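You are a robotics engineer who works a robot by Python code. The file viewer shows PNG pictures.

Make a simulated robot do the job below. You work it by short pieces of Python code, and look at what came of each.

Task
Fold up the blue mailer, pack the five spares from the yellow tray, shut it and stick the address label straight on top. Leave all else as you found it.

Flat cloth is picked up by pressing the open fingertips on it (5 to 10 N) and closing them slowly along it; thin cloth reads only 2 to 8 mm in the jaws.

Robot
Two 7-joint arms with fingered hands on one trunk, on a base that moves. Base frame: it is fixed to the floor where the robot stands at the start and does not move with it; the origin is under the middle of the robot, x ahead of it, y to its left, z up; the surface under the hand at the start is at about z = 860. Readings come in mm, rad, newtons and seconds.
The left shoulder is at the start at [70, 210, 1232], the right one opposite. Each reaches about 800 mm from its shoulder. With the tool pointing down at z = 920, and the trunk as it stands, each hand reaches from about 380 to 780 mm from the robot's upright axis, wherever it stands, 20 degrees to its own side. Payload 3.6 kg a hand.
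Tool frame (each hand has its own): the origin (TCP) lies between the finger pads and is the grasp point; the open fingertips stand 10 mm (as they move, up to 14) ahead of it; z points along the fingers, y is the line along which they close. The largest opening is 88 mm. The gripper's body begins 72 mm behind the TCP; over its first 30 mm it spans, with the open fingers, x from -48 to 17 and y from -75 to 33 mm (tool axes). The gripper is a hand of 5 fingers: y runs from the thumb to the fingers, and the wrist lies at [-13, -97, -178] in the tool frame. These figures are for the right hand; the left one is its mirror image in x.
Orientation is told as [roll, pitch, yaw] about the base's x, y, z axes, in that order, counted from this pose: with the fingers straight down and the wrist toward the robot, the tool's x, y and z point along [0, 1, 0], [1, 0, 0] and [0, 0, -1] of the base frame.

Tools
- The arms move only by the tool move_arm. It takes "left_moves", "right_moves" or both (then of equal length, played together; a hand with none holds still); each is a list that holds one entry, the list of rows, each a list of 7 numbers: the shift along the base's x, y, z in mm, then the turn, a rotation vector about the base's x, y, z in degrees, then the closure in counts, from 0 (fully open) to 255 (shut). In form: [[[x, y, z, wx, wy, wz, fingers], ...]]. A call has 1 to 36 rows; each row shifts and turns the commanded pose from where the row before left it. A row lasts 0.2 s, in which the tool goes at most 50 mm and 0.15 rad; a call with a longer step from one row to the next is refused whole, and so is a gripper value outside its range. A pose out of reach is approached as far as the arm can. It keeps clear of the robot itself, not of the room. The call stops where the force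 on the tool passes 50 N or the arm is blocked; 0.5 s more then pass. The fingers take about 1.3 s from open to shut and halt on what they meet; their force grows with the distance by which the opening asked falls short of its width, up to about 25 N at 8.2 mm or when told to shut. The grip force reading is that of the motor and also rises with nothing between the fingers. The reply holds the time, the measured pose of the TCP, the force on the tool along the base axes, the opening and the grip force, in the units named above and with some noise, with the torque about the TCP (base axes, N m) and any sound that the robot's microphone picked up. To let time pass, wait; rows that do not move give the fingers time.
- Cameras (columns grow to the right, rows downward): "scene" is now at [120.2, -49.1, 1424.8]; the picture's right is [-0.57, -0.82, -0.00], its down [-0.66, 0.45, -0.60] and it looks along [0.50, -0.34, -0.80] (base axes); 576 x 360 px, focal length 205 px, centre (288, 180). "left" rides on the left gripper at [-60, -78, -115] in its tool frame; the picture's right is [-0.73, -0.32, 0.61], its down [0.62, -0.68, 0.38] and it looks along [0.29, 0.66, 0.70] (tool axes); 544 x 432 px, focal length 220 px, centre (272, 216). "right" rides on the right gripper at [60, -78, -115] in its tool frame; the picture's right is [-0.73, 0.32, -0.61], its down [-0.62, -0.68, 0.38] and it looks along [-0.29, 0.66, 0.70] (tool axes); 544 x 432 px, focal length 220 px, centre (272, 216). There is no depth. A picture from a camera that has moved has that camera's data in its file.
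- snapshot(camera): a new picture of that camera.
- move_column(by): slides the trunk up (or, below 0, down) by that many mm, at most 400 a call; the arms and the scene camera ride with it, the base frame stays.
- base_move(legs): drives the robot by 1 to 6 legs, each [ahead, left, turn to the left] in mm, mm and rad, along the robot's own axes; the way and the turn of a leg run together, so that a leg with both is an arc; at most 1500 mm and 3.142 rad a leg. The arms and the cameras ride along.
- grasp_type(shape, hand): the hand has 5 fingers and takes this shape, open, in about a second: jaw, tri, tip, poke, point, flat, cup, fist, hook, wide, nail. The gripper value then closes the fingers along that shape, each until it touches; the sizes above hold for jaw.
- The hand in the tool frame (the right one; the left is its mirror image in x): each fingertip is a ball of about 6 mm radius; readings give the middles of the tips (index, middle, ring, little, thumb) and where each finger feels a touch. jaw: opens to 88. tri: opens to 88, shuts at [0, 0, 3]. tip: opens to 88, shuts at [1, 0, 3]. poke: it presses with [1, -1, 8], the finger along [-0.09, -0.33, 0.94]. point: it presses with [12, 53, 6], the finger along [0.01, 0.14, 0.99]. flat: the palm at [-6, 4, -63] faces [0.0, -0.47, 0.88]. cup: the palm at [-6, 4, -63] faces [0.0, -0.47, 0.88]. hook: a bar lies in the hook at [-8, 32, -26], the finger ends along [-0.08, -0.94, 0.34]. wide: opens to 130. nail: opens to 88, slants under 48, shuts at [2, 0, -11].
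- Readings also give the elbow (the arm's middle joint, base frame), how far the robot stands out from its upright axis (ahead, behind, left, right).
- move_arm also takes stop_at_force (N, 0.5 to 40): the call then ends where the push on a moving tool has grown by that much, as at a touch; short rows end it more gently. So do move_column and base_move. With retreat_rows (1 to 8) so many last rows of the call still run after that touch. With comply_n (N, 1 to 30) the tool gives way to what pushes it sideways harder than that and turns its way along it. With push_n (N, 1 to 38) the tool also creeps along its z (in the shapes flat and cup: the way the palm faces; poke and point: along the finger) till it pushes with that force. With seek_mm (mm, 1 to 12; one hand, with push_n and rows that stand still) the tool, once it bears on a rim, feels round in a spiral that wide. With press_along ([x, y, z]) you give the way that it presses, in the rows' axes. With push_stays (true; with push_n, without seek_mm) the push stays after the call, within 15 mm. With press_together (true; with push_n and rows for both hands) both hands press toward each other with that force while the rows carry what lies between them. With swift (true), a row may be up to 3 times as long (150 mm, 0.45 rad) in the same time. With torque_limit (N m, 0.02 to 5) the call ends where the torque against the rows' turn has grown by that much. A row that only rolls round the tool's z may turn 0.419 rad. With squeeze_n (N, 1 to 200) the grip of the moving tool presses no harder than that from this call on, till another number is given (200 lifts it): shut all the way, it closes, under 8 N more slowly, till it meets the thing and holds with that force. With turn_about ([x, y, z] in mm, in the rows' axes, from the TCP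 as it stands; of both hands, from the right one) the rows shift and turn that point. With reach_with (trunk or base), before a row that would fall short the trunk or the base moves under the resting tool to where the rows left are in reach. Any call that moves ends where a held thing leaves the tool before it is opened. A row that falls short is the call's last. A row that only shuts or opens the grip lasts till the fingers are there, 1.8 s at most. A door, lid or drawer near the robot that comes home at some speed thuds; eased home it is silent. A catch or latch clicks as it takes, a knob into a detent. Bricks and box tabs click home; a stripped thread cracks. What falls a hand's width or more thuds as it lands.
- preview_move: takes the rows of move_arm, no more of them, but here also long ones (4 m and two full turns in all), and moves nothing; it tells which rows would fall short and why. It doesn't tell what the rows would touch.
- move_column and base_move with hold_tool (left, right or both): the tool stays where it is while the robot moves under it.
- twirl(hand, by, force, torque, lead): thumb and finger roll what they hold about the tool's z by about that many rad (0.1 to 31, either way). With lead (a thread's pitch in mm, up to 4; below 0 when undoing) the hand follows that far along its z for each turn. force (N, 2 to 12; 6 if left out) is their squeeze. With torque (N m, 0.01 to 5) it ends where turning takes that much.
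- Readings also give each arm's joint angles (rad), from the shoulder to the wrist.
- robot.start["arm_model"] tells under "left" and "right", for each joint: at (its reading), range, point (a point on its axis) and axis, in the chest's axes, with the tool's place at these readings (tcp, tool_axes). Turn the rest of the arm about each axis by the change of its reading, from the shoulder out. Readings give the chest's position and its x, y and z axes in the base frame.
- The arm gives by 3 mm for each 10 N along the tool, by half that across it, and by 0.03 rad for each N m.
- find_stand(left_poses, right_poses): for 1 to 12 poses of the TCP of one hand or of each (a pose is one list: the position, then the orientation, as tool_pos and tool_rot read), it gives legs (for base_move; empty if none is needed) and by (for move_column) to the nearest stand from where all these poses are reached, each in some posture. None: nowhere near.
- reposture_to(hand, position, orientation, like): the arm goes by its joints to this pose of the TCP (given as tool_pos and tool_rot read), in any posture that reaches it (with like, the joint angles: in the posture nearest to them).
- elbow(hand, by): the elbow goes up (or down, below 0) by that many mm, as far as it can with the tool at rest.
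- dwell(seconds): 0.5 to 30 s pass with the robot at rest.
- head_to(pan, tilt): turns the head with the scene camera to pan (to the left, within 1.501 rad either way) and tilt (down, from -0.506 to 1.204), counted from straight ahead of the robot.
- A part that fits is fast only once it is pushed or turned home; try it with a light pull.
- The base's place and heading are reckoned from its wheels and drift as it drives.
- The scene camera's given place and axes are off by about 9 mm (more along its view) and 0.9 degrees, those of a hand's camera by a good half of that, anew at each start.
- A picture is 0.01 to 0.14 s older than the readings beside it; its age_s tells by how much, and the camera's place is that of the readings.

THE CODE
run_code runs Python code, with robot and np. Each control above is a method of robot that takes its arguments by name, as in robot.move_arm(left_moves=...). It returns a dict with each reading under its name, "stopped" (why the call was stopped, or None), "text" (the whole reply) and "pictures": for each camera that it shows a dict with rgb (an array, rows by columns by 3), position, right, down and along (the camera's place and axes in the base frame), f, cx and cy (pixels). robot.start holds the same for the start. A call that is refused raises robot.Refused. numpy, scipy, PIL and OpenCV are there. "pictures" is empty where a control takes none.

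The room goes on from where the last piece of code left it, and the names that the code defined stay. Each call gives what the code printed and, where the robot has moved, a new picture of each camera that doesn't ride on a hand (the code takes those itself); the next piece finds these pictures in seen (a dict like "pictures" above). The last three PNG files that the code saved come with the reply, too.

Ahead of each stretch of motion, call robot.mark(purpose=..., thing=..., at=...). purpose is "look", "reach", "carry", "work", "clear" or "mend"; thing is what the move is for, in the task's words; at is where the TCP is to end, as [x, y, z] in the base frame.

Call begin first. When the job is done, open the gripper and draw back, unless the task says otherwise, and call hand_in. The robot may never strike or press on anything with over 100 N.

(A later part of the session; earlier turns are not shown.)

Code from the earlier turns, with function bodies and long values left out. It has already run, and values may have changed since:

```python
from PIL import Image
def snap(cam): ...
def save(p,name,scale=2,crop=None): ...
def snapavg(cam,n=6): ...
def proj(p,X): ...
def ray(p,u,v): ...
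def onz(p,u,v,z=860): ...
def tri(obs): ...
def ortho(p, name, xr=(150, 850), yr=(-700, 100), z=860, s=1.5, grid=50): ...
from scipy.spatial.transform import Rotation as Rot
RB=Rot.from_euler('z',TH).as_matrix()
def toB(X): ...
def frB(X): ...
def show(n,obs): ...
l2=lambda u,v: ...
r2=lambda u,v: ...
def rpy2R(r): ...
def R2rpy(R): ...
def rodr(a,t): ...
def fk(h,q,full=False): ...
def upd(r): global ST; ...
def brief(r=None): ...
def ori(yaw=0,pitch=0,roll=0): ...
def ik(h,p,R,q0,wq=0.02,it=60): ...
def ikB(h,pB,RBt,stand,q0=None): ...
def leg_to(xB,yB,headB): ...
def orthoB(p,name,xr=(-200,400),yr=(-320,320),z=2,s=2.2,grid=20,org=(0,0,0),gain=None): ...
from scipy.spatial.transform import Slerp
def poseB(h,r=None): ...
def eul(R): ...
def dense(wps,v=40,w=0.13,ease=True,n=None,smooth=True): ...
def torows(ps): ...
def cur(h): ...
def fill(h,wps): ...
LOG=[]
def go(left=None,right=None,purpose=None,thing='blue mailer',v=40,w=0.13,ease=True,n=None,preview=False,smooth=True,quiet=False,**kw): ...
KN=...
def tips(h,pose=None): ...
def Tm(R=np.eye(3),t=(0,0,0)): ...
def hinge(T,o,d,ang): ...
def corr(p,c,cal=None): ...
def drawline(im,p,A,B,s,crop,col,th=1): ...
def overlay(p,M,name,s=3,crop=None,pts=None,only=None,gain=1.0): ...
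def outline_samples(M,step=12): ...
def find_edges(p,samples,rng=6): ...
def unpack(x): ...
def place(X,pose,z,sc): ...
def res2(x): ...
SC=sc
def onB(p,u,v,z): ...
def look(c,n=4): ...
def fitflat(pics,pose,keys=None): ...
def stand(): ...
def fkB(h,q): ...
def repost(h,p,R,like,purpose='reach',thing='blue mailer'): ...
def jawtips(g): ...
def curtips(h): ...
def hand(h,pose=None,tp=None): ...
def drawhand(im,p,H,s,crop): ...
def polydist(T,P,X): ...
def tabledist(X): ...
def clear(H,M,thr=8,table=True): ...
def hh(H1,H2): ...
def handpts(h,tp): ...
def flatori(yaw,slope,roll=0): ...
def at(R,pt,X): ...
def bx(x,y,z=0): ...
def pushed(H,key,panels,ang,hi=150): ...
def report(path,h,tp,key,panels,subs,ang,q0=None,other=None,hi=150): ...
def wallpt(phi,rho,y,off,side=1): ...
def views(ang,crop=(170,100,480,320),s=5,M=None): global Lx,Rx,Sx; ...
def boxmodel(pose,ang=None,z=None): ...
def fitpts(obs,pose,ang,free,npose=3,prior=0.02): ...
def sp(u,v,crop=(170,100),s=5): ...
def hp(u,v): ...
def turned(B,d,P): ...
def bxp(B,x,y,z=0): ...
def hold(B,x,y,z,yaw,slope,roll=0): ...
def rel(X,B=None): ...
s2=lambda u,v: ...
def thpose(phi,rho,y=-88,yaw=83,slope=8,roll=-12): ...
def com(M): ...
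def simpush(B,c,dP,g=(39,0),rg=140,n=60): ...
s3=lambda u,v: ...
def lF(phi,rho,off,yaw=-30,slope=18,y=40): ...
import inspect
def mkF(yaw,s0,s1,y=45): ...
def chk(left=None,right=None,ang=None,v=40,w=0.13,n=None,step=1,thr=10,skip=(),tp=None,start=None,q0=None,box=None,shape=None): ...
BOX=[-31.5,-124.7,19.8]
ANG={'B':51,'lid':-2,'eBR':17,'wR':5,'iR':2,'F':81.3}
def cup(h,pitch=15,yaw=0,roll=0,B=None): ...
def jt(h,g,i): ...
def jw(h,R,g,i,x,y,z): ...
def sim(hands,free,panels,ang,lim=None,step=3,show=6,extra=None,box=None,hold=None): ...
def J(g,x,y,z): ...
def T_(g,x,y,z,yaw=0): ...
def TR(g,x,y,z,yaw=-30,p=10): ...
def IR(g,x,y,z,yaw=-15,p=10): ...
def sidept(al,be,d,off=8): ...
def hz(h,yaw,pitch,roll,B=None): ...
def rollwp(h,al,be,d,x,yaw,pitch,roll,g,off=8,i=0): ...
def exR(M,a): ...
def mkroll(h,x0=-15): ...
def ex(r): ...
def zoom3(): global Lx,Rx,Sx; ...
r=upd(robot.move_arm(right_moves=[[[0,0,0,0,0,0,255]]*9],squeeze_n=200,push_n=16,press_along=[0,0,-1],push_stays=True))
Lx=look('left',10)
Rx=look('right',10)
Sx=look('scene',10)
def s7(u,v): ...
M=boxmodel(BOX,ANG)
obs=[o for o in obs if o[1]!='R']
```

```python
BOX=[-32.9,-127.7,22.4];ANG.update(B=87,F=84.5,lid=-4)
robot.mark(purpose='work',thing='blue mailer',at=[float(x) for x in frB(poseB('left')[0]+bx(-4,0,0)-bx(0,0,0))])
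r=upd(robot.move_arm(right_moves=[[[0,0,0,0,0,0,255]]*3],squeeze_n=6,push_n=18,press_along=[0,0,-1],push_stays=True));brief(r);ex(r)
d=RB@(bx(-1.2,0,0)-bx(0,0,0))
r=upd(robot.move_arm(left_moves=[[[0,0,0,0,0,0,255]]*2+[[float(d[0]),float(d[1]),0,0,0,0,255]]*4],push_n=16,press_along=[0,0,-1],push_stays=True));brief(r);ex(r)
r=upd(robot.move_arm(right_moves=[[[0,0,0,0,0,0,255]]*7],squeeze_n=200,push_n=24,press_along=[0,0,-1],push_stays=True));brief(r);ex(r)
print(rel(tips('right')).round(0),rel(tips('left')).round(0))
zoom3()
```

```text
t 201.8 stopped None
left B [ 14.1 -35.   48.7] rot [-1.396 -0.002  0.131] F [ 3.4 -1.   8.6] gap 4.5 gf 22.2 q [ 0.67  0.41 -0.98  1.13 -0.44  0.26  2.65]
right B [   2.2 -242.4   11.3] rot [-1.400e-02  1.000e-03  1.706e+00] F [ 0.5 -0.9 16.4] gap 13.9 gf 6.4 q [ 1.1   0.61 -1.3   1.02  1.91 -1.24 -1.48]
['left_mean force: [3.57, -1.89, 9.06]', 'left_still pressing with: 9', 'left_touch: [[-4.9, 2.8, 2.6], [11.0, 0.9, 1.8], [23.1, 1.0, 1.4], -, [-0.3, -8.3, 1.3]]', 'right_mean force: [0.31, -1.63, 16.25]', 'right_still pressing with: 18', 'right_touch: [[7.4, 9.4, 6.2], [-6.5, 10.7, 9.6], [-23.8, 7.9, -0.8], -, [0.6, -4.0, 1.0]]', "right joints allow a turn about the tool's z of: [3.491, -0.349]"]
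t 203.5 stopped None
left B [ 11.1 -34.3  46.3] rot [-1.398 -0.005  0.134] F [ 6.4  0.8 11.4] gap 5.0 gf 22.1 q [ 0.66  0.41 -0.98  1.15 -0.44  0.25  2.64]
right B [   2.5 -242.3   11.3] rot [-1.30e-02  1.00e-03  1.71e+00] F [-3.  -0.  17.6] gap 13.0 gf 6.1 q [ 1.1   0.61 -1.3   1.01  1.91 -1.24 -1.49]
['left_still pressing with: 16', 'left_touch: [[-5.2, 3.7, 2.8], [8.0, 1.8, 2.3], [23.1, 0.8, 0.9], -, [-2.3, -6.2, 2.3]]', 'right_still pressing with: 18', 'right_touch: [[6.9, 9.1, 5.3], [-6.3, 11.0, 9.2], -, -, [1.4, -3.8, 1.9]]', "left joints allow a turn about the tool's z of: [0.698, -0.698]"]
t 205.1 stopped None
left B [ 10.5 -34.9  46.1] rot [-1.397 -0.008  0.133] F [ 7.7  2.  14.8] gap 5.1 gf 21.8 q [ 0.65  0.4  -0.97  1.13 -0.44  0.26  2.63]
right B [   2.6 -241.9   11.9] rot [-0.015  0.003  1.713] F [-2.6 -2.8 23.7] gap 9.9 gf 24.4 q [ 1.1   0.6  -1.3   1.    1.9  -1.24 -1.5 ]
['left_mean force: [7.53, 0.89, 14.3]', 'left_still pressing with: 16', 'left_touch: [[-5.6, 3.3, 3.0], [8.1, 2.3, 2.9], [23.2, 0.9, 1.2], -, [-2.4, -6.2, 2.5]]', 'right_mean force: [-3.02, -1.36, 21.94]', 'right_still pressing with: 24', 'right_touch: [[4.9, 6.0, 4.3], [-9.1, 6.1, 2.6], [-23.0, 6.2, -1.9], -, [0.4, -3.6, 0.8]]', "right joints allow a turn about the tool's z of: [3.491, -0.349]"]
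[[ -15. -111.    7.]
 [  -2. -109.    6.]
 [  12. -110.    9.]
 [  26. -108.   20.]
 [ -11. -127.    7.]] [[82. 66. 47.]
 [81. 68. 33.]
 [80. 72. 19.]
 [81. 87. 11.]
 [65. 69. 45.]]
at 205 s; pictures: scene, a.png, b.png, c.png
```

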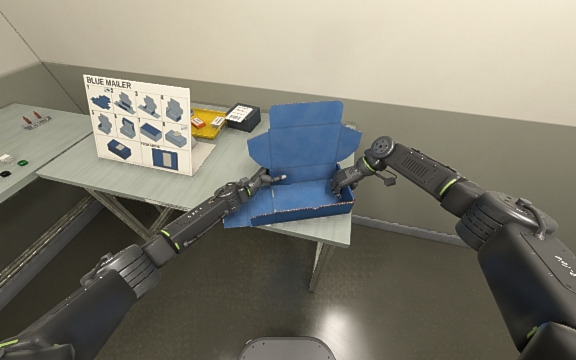

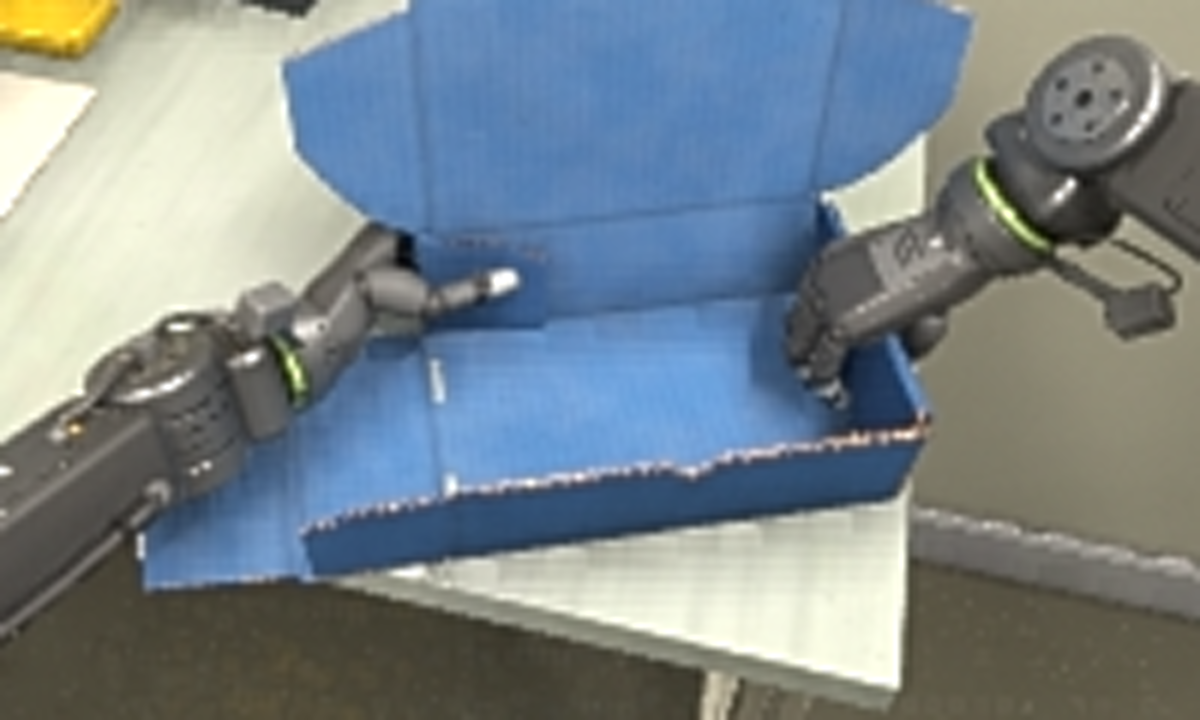

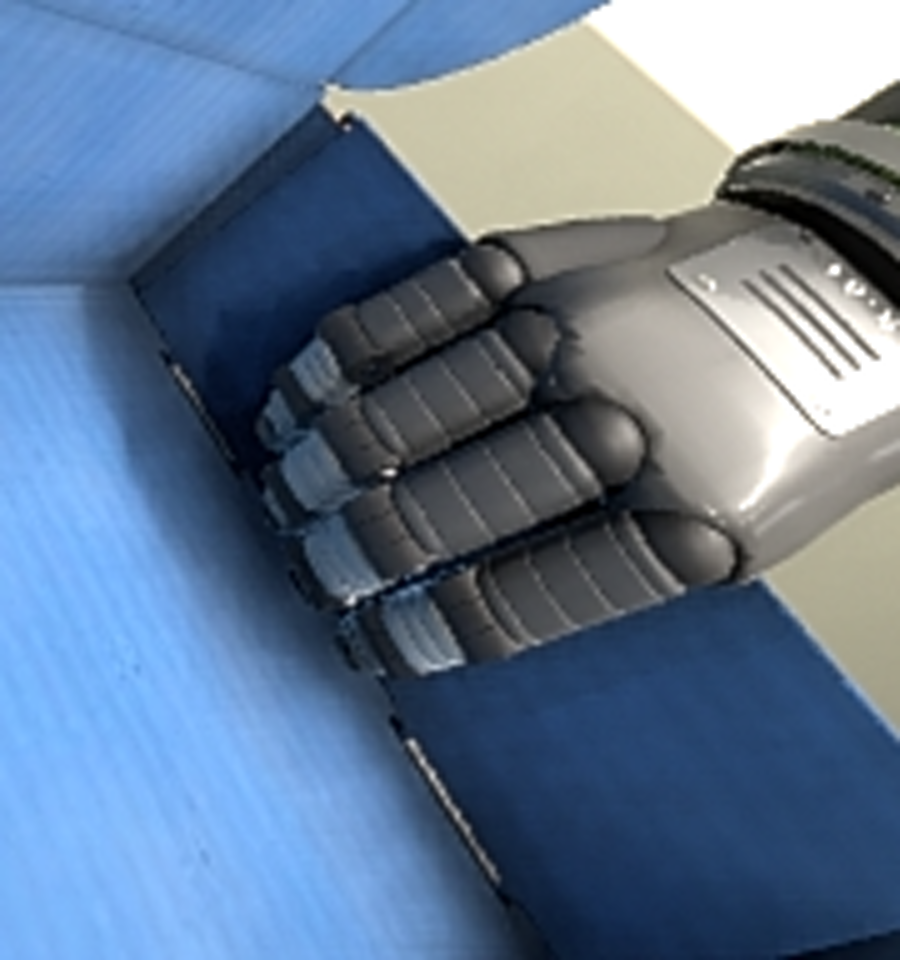

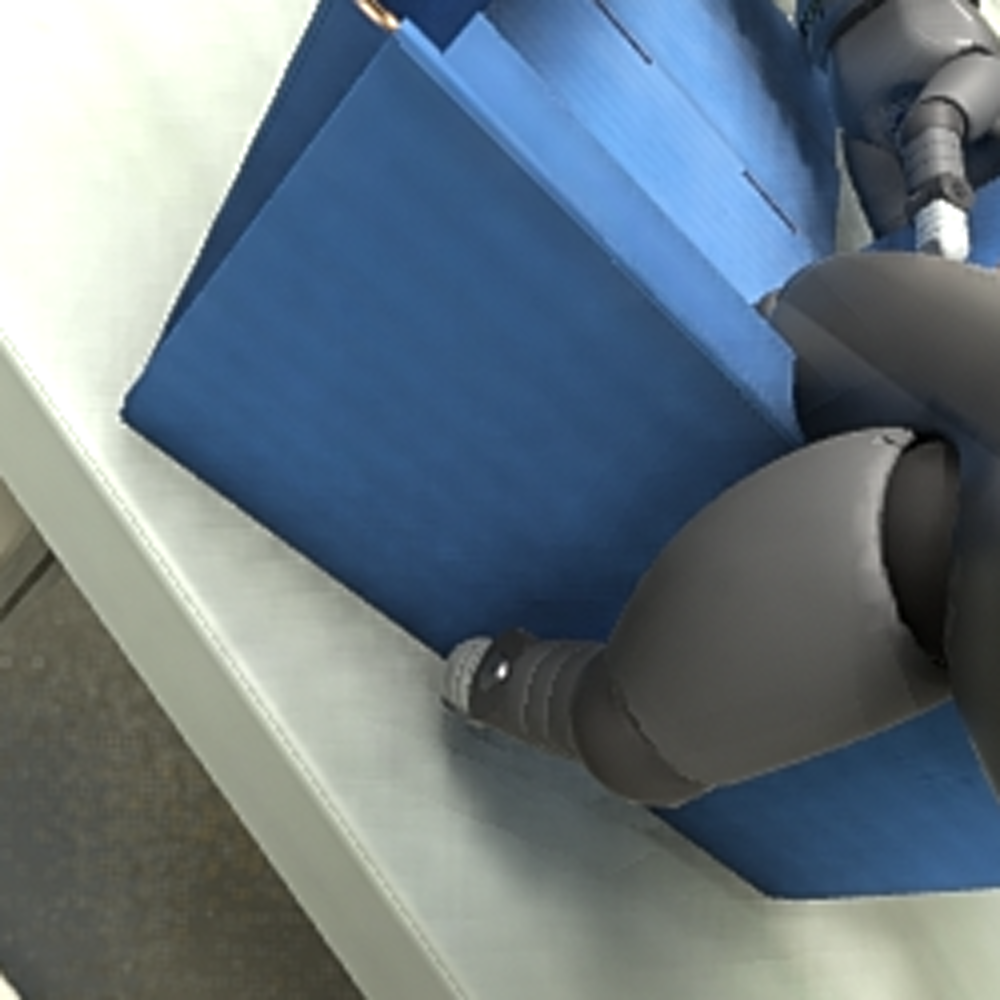

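```python
r=upd(robot.move_arm(right_moves=[[[0,0,0,0,0,0,255]]*4],squeeze_n=15,push_n=12,press_along=[0,0,-1],push_stays=True));brief(r);ex(r)
Lx=look('left',10);Rx=look('right',6);Sx=look('scene',6)
overlay(Lx,None,'a.png',14,(335,290,395,350),gain=2.5);overlay(Lx,None,'b.png',14,(380,372,440,432),gain=2.5);overlay(Sx,boxmodel(BOX,ANG),'c.png',7,(210,90,380,240))
```

```text
t 206.5 stopped None
left B [ 10.5 -34.4  45.2] rot [-1.399 -0.008  0.133] F [ 7.1  2.5 15.2] gap 4.5 gf 22.6 q [ 0.65  0.41 -0.97  1.14 -0.44  0.26  2.63]
right B [   3.1 -241.7   12.4] rot [-0.013  0.005  1.712] F [-1.2 -1.1 12.5] gap 10.4 gf 14.6 q [ 1.1   0.61 -1.3   1.01  1.9  -1.24 -1.48]
['left_mean force: [6.41, 1.27, 15.35]', 'left_still pressing with: 16', 'left_touch: [[-6.7, 3.9, 3.0], [10.7, 1.5, 1.9], [22.0, -0.7, 1.2], -, [-3.3, -7.9, 2.3]]', 'right_mean force: [-1.74, -1.37, 14.99]', 'right_still pressing with: 12', 'right_touch: [[5.9, 5.2, 3.8], [-8.8, 6.3, 1.3], [-22.8, 5.6, 0.1], -, [1.7, -4.0, 1.1]]', "right joints allow a turn about the tool's z of: [3.491, -0.349]"]
at 207 s; pictures: scene, a.png, b.png, c.png
```

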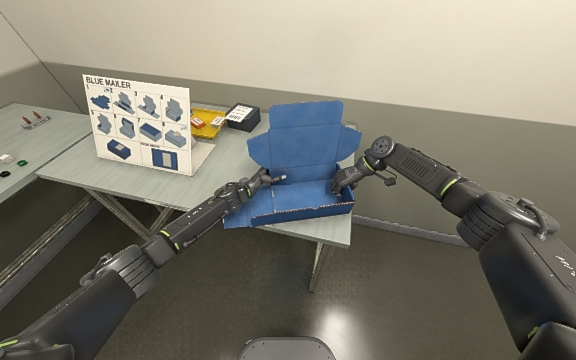

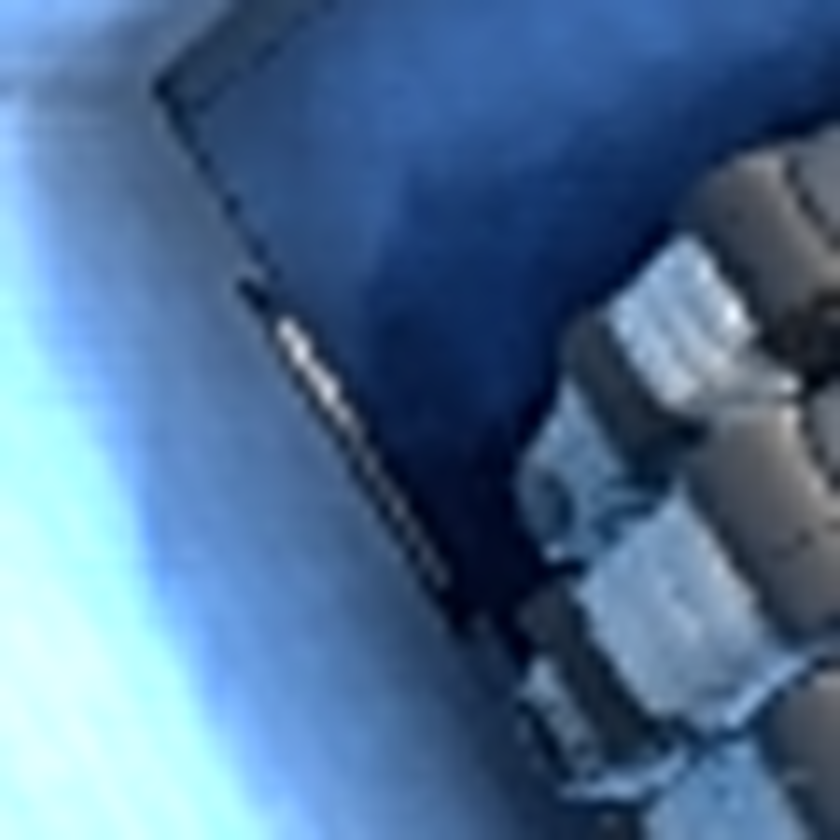

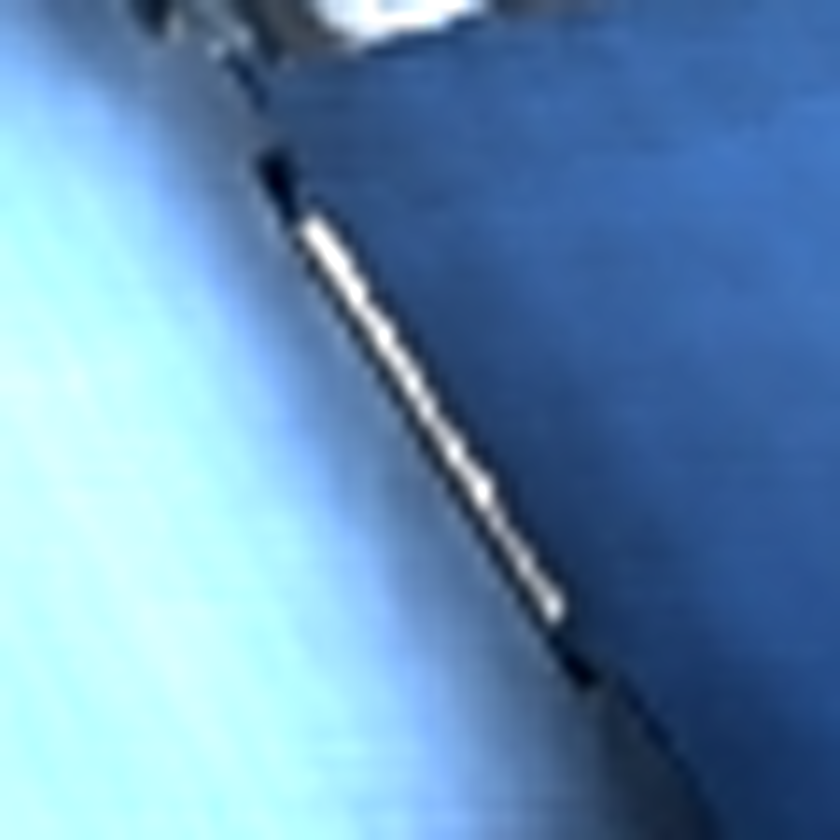

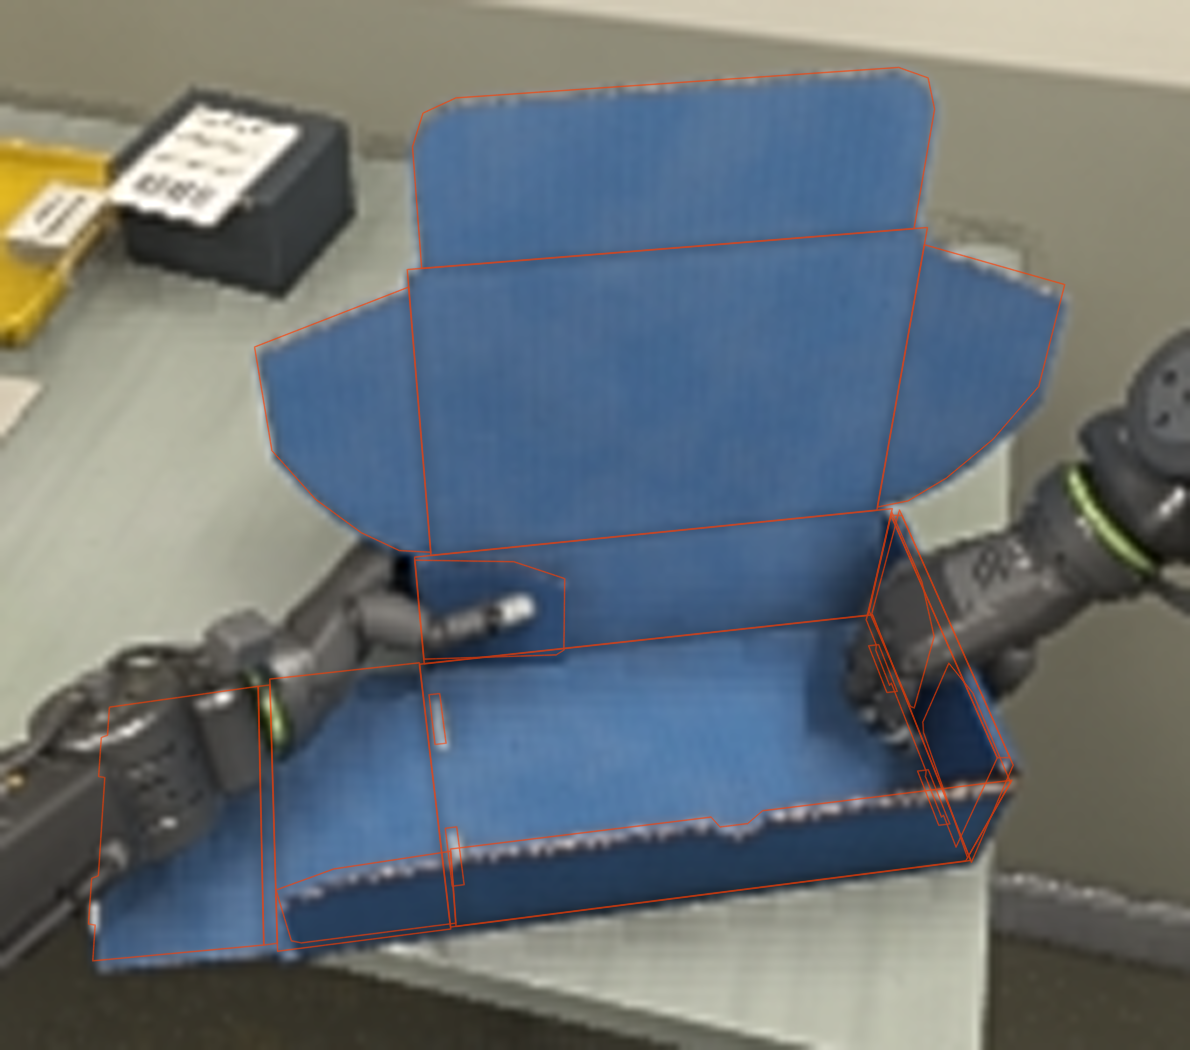

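```python
BOX=[-34.5,-128.0,22.6]
print(rel(tips('right')).round(0),rel(tips('left')).round(0))
def T_(g,x,y,z,yaw=0): return jw('left',cup('left',10,yaw),g,4,x,y,z)
Rp=ori(BOX[2]-25,8)
def LM(g,x,y,z,R=None): return jw('left',Rp if R is None else R,g,1,x,y,z)
sl=Slerp([0,1],Rot.from_matrix([cup('left',10,0),Rp]))
OUT=[T_(150,56,72,47),T_(75,42,84,50),T_(60,30,106,53),T_(70,24,140,62),(bx(15,135,135),sl(0.3).as_matrix(),90),(bx(-60,0,150),sl(0.8).as_matrix(),100),LM(100,-59,-115.5,112),LM(100,-59,-115.5,90)]
q=chk(left=OUT,tp={'left':jawtips},ang={**ANG,'eBL':90},thr=14,v=35,skip=('eBL',));print(q)
go(left=OUT,preview=True,v=35);
```

```text
[[ -14. -112.    7.]
 [   0. -110.    6.]
 [  15. -109.    9.]
 [  27. -109.   20.]
 [ -10. -127.    7.]] [[84. 65. 47.]
 [82. 69. 30.]
 [82. 72. 19.]
 [83. 86. 10.]
 [68. 67. 43.]]
21 rows
0  l [77, 69, 41] ik0/0.85 {'base': ('little', 7), 'B': ('index', -3), 'L': ('palm', 9), 'iL': ('wrist', 9), 'wL': ('palm', 12), 'table': ('little', 4)} (153, 'thumb', 'ring')
1  l [78, 69, 42] ik0/0.86 {'base': ('little', 9), 'B': ('index', 0), 'L': ('palm', 10), 'iL': ('wrist', 10), 'wL': ('palm', 11), 'table': ('little', 5)} (153, 'thumb', 'ring')
2  l [79, 70, 44] ik0/0.86 {'B': ('palm', 5), 'L': ('palm', 12), 'iL': ('wrist', 13), 'wL': ('palm', 10), 'table': ('little', 7)} (153, 'thumb', 'ring')
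3  l [80, 73, 47] ik0/0.87 {'B': ('palm', 8), 'L': ('palm', 14), 'wL': ('palm', 9), 'table': ('little', 10)} (154, 'thumb', 'ring')
4  l [81, 77, 49] ik0/0.89 {'B': ('palm', 11), 'wL': ('palm', 10), 'table': ('little', 12)} (156, 'thumb', 'ring')
5  l [79, 86, 50] ik0/0.92 {'wL': ('palm', 13), 'table': ('little', 14)} (163, 'thumb', 'middle')
6  l [67, 120, 55] ik0/1.03 {} (194, 'thumb', 'middle')
7  l [58, 143, 66] ik0/1.07 {'wL': ('index', 13)} (218, 'thumb', 'middle')
8  l [43, 145, 89] ik0/0.90 {'wL': ('index', -4)} (224, 'thumb', 'middle')
9  l [29, 142, 116] ik0/0.76 {'wL': ('middle', 5)} (230, 'thumb', 'middle')
10  l [17, 137, 134] ik0/0.67 {} (226, 'index', 'middle')
11  l [7, 126, 139] ik0/0.62 {} (214, 'index', 'middle')
12  l [-5, 108, 143] ik0/0.59 {} (195, 'index', 'middle')
13  l [-19, 85, 146] ik0/0.57 {} (171, 'index', 'middle')
14  l [-33, 57, 148] ik0/0.51 {} (147, 'index', 'middle')
15  l [-47, 29, 150] ik0/0.46 {} (123, 'index', 'middle')
16  l [-60, 0, 150] ik0/0.42 {} (101, 'index', 'index')
17  l [-72, -36, 147] ik0/0.39 {} (78, 'index', 'index')
18  l [-84, -77, 139] ik0/0.33 {} (54, 'index', 'palm')
19  l [-91, -106, 127] ik0/0.19 {} (36, 'middle', 'collar')
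20  l [-92, -110, 111] ik0/0.15 {} (28, 'middle', 'palm')
21  l [-92, -110, 98] ik0/0.15 {'eFR': ('middle', 11), 'R': ('middle', 9), 'sR': ('middle', 5), 'iR': ('middle', 6)} (22, 'middle', 'palm')
{'left': array([ 1.58216018, -0.22816253, -1.86395823,  1.2574413 ,  1.1612066 ,
       -1.14516649,  1.36763417])}
21 rows; every row is in reach
left fingertips at the last pose, as now bent (base frame): [[230.0, -625.0, 951.0], [233.0, -608.0, 952.0], [235.0, -596.0, 953.0], [239.0, -585.0, 965.0], [215.0, -618.0, 954.0]]
at 207 s; pictures: scene
```

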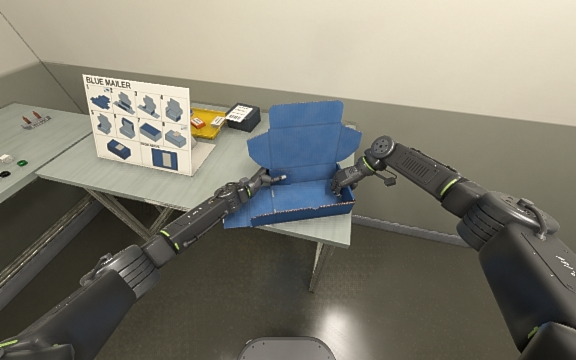

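```python
OUT=[T_(170,60,70,51),T_(75,44,84,56),T_(60,31,106,58),T_(80,22,142,62),T_(110,-22,152,70),(bx(-25,115,140),sl(0.4).as_matrix(),100),(bx(-70,-10,150),sl(0.85).as_matrix(),100),LM(100,-59,-115.5,115)]
q=chk(left=OUT,tp={'left':jawtips},ang={**ANG,'eBL':90},thr=14,v=35,skip=('eBL',),step=2)
r=go(left=OUT,purpose='reach',v=35)
print(rel(tips('right')).round(0),rel(tips('left')).round(0))
ANG['eBL']=90
views(ANG)
```

```text
22 rows
0  l [77, 69, 41] ik0/0.85 {'base': ('little', 7), 'B': ('index', -3), 'L': ('palm', 9), 'iL': ('wrist', 9), 'wL': ('palm', 12), 'table': ('little', 4)} (153, 'thumb', 'ring')
2  l [80, 70, 48] ik0/0.87 {'B': ('palm', 5), 'lid': ('palm', 14), 'wL': ('palm', 7), 'table': ('little', 11)} (153, 'thumb', 'ring')
4  l [82, 77, 54] ik0/0.90 {'B': ('palm', 11), 'wL': ('palm', 6)} (157, 'thumb', 'ring')
6  l [68, 121, 59] ik0/1.04 {} (195, 'thumb', 'middle')
8  l [13, 154, 69] ik0/0.87 {} (228, 'thumb', 'middle')
10  l [-6, 144, 97] ik0/0.67 {} (222, 'index', 'middle')
12  l [-20, 126, 133] ik0/0.52 {} (209, 'index', 'middle')
14  l [-33, 95, 144] ik0/0.50 {} (181, 'index', 'middle')
16  l [-51, 47, 148] ik0/0.47 {} (138, 'index', 'middle')
18  l [-70, -9, 150] ik0/0.40 {} (96, 'index', 'index')
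20  l [-85, -71, 136] ik0/0.32 {} (56, 'index', 'palm')
22  l [-92, -110, 123] ik0/0.15 {} (32, 'middle', 'collar')
t 211.5 stopped None
left B [ -79.9 -265.8  120.9] rot [ 0.01   0.138 -0.253] F [ 0.7 -0.5 -0.4] gap 52.4 gf 0.1 q [ 1.64 -0.21 -1.85  1.33  1.19 -1.18  1.4 ]
right B [   3.1 -241.8   12.4] rot [-0.012  0.005  1.71 ] F [-0.7 -0.1 11. ] gap 10.8 gf 15.1 q [ 1.1   0.62 -1.3   1.03  1.9  -1.24 -1.47]
 err left [-3.  -0.9 -5.4] [ 0.6 -0.1  0.1]
['right_still pressing with: 12', 'right_touch: [[6.0, 5.5, 4.6], [-8.5, 6.1, 2.3], [-23.3, 6.3, 0.2], -, [0.8, -4.4, 0.5]]', "left joints allow a turn about the tool's z of: [1.745, -0.524]"]
[[ -13. -110.    6.]
 [   0. -110.    6.]
 [  15. -109.    9.]
 [  27. -109.   20.]
 [ -10. -127.    8.]] [[ -68. -128.  109.]
 [ -61. -114.  110.]
 [ -55. -103.  113.]
 [ -47.  -93.  122.]
 [-125.  -96.  119.]]
at 212 s; pictures: scene, a.png, b.png, c.png
```

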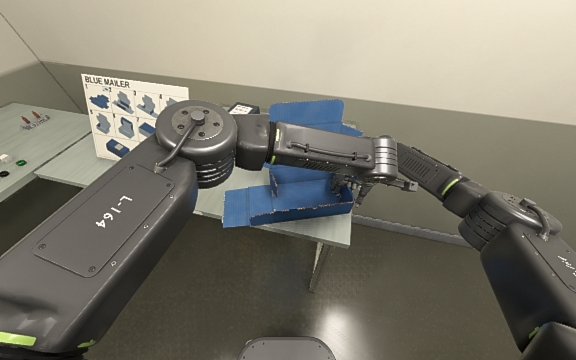

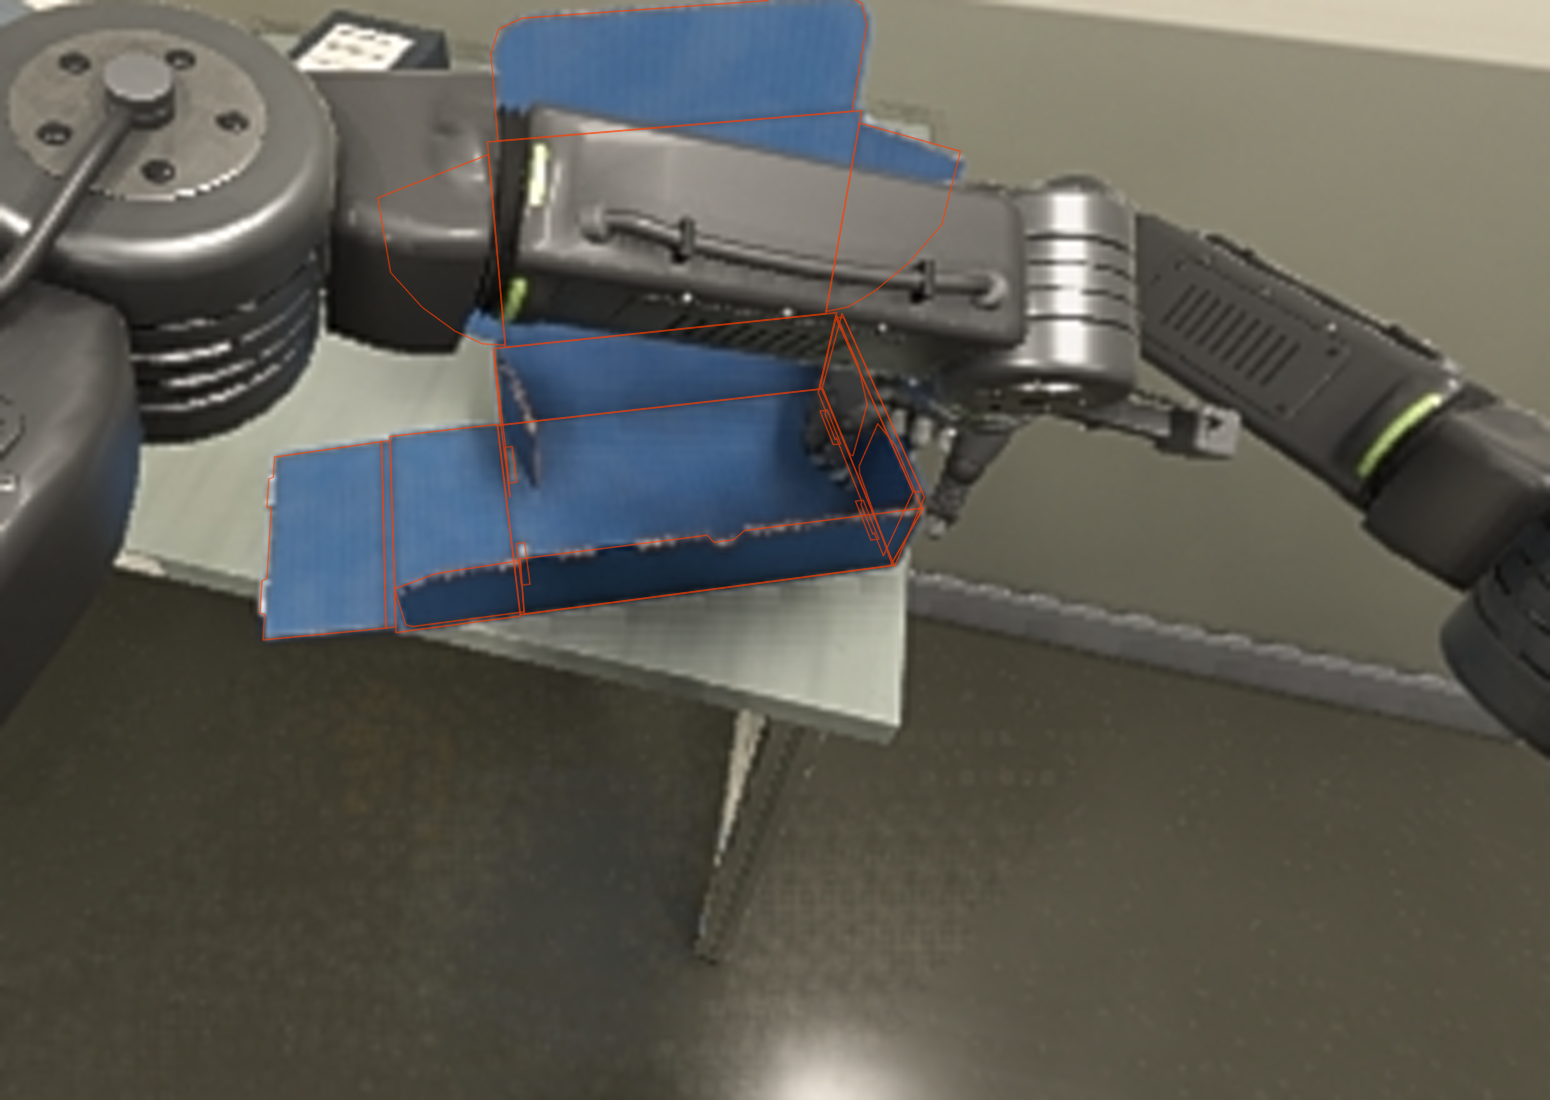

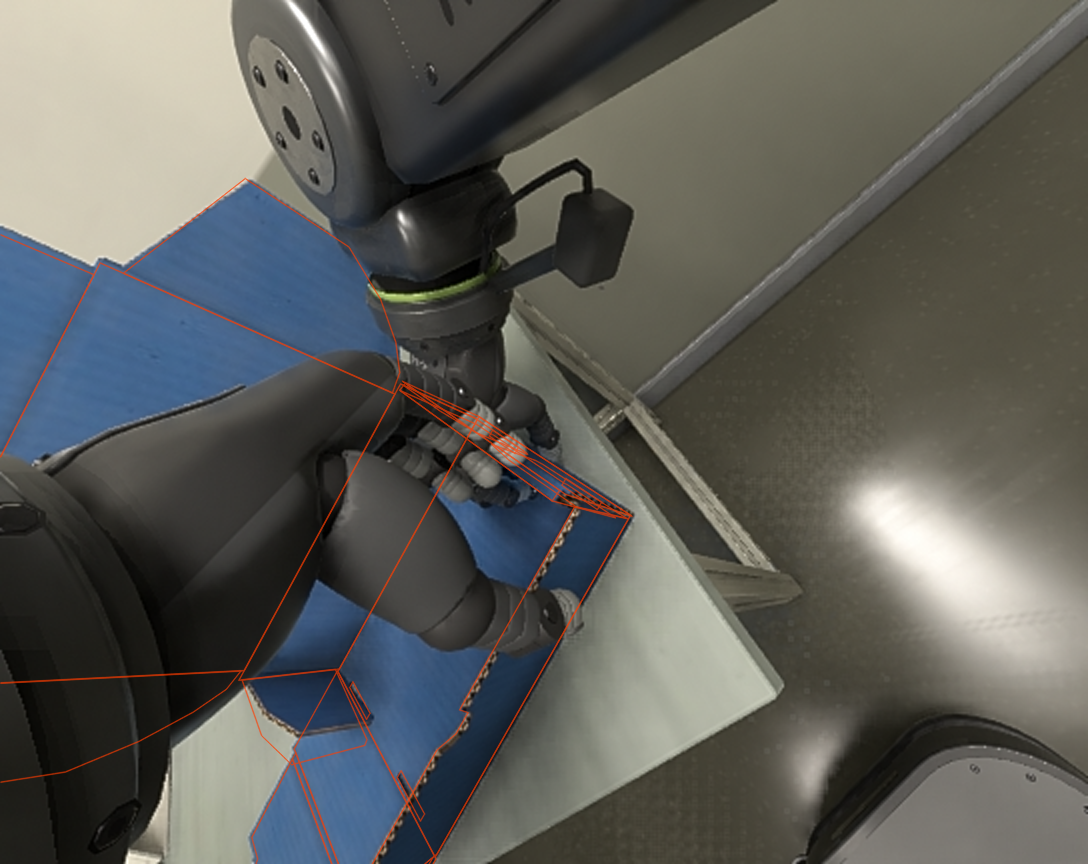

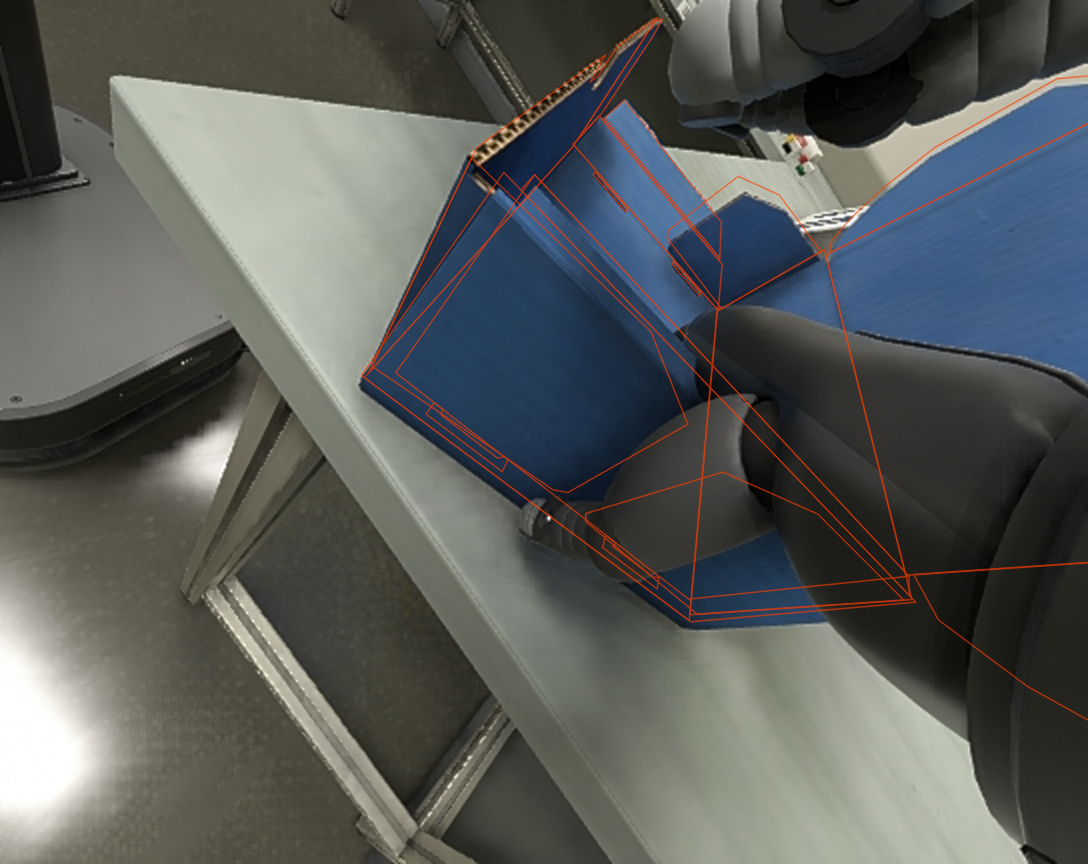

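```python
ANG['eBL']=103
p,R_=poseB('left')[:2];tm=tips('left')[1];tgt=p+bx(-58,-116.5,88)-tm
r=go(left=[(tgt,R_,100)],purpose='work',v=14,quiet=True)
r=upd(robot.move_arm(left_moves=[[[0,0,0,0,0,0,100]]*9],push_n=28,press_along=[0,0,-1]));brief(r);ex(r)
print(rel(tips('left')).round(0))
Sx=look('scene');Lx=look('left');Rx=look('right')
overlay(Sx,None,'a.png',6,(200,130,400,250),gain=1.3);overlay(Lx,None,'b.png',6,(190,160,350,320),gain=1.5);overlay(Rx,None,'c.png',4,(150,20,400,270),gain=1.3)
```

```text
t 215.4 stopped None
left B [ -72.4 -264.8   91.9] rot [ 0.014  0.097 -0.247] F [ 2.4  1.2 30.5] gap 51.1 gf 0.1 q [ 1.52 -0.22 -1.84  1.27  1.03 -1.18  1.4 ]
right B [   2.8 -242.    12.4] rot [-0.012  0.007  1.709] F [ 0.8  1.  11.5] gap 11.0 gf 15.2 q [ 1.1   0.6  -1.29  0.99  1.9  -1.24 -1.5 ]
['left_mean force: [2.55, 0.3, 19.96]', 'left_touch: [-, [8.1, 27.9, 9.8], -, -, -]', 'right_mean force: [1.01, 0.52, 11.52]', 'right_still pressing with: 12', 'right_touch: [[6.2, 6.4, 5.5], [-8.9, 6.8, 3.5], [-23.1, 5.7, -0.2], -, [-0.1, -4.3, 0.1]]', "left joints allow a turn about the tool's z of: [1.745, -0.349]"]
[[ -60. -130.   82.]
 [ -57. -116.   83.]
 [ -48. -105.   85.]
 [ -40.  -95.   95.]
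 [-118.  -98.   89.]]
at 215 s; pictures: scene, a.png, b.png, c.png
```

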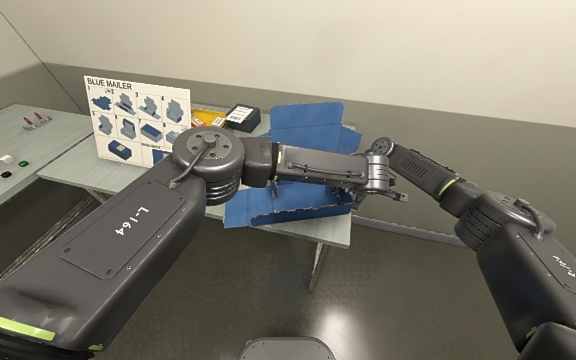

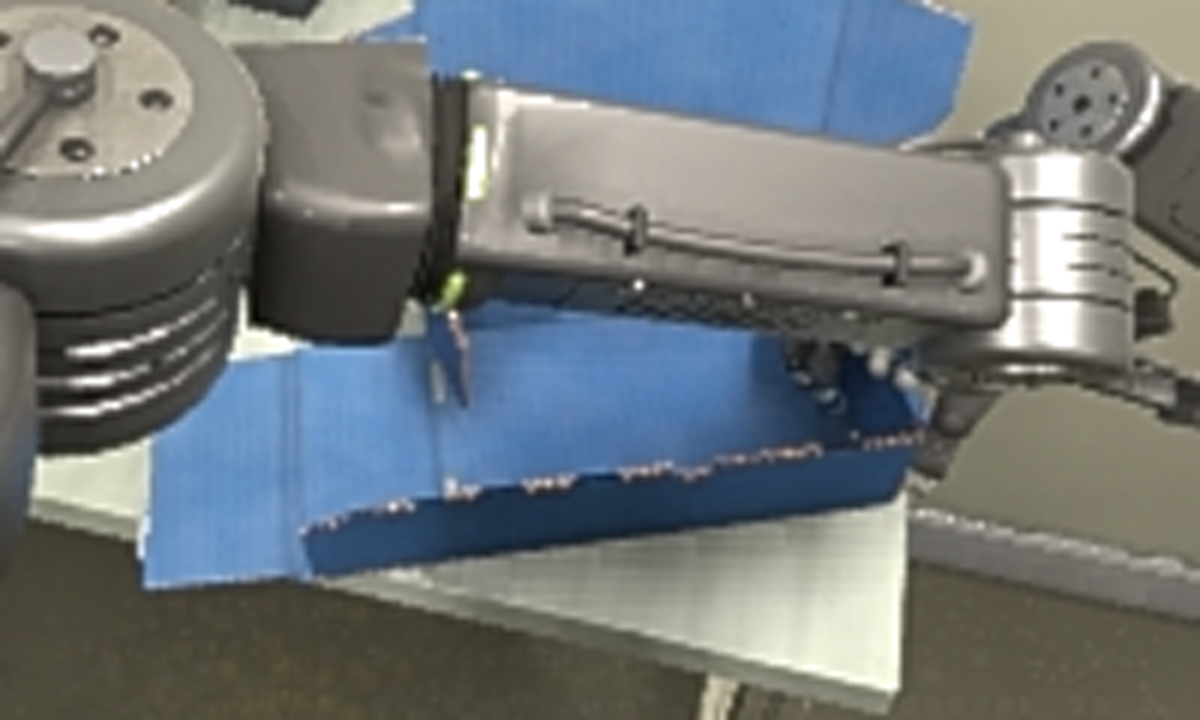

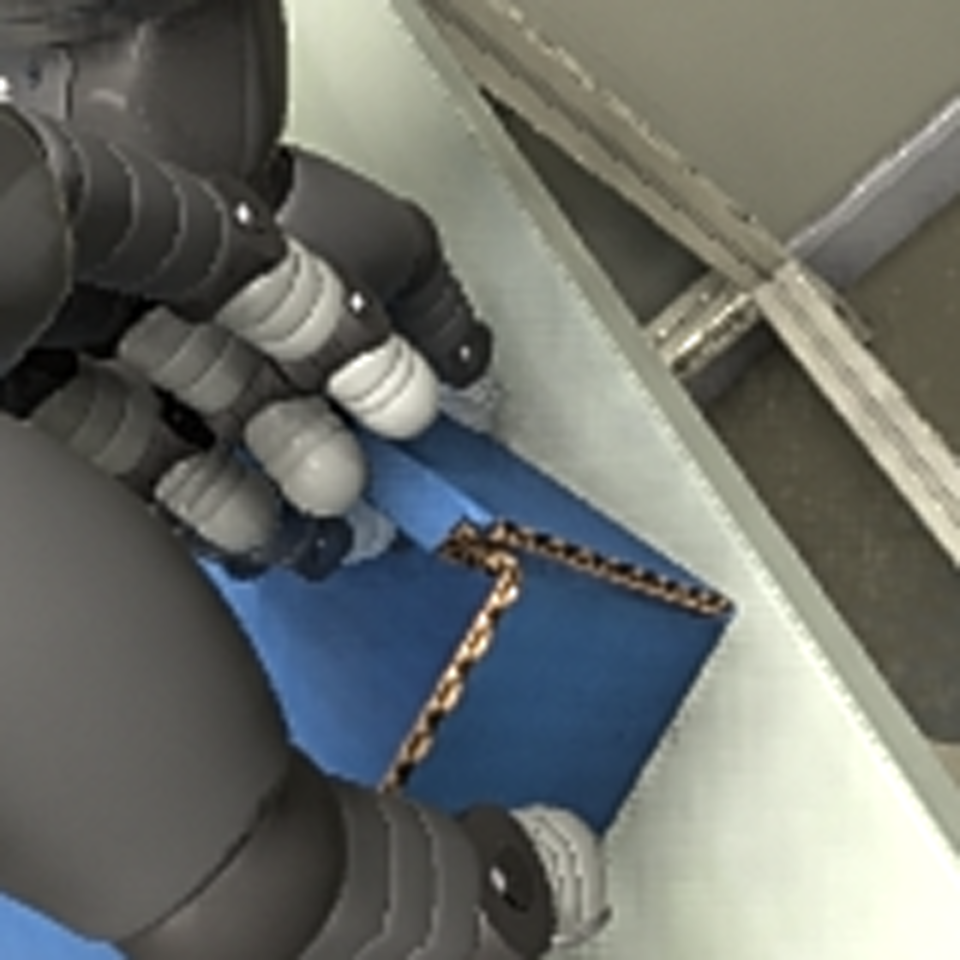

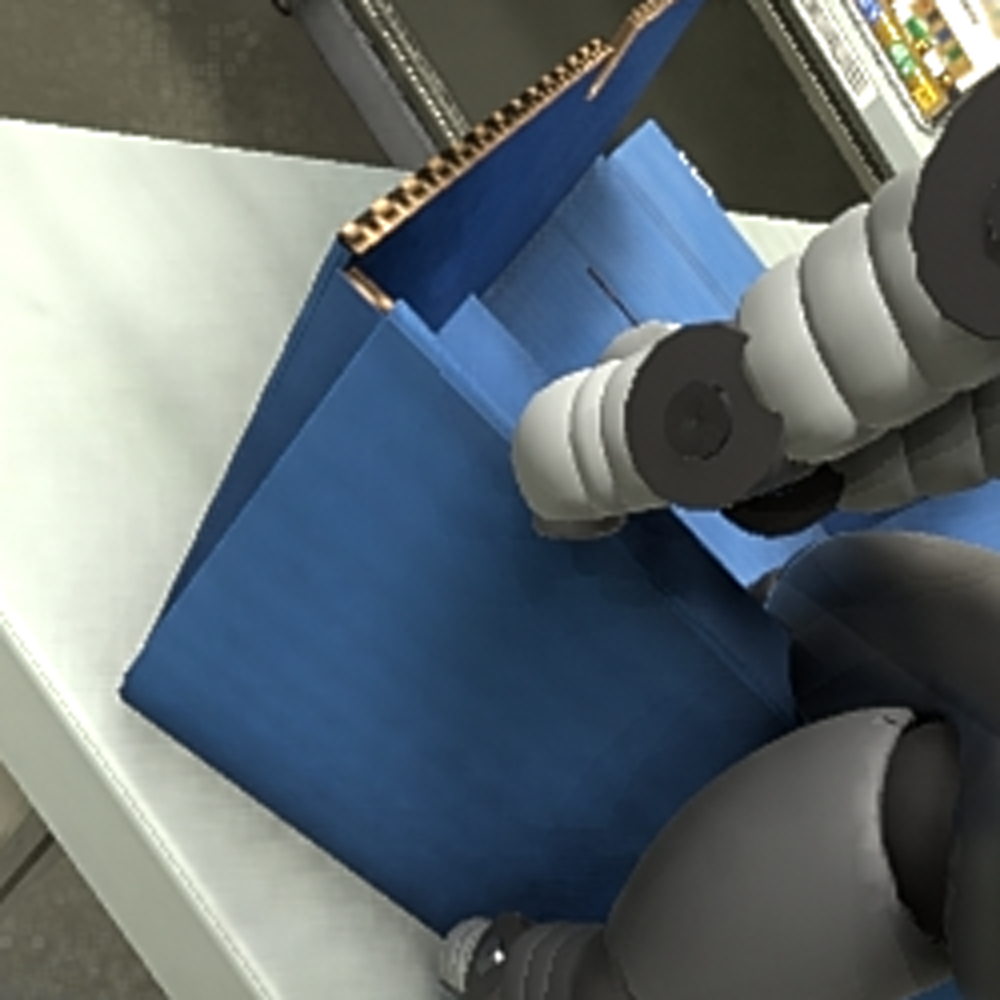

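```python
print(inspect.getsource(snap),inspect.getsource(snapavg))
r_=robot.snapshot(camera='left');print(r_['text'][-600:])
Lx=look('left',12);Rx=look('right',12)
overlay(Lx,None,'a.png',20,(245,230,295,275),gain=1.8)
def grid(p,name,s,crop,x,ys,zs,gain=1.8):
    im=overlay(p,None,None,s,crop,gain=gain).copy()
    for y in ys: drawline(im,p,bx(x,y,zs[0]),bx(x,y,zs[-1]),s,np.array(crop),(0,255,0))
    for z in zs: drawline(im,p,bx(x,ys[0],z),bx(x,ys[-1],z),s,np.array(crop),(255,0,0))
    Image.fromarray(im).save(name)
grid(Lx,'b.png',20,(245,230,295,275),-73.8,[-125,-120,-115,-110],[70,75,80,85])
overlay(Rx,None,'c.png',14,(225,70,290,135),gain=1.6)
```

```text
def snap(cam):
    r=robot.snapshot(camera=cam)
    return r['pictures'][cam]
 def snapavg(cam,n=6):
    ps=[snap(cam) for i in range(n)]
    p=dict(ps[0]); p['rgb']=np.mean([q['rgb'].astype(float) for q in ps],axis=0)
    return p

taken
at 215 s; pictures: a.png, b.png, c.png
```

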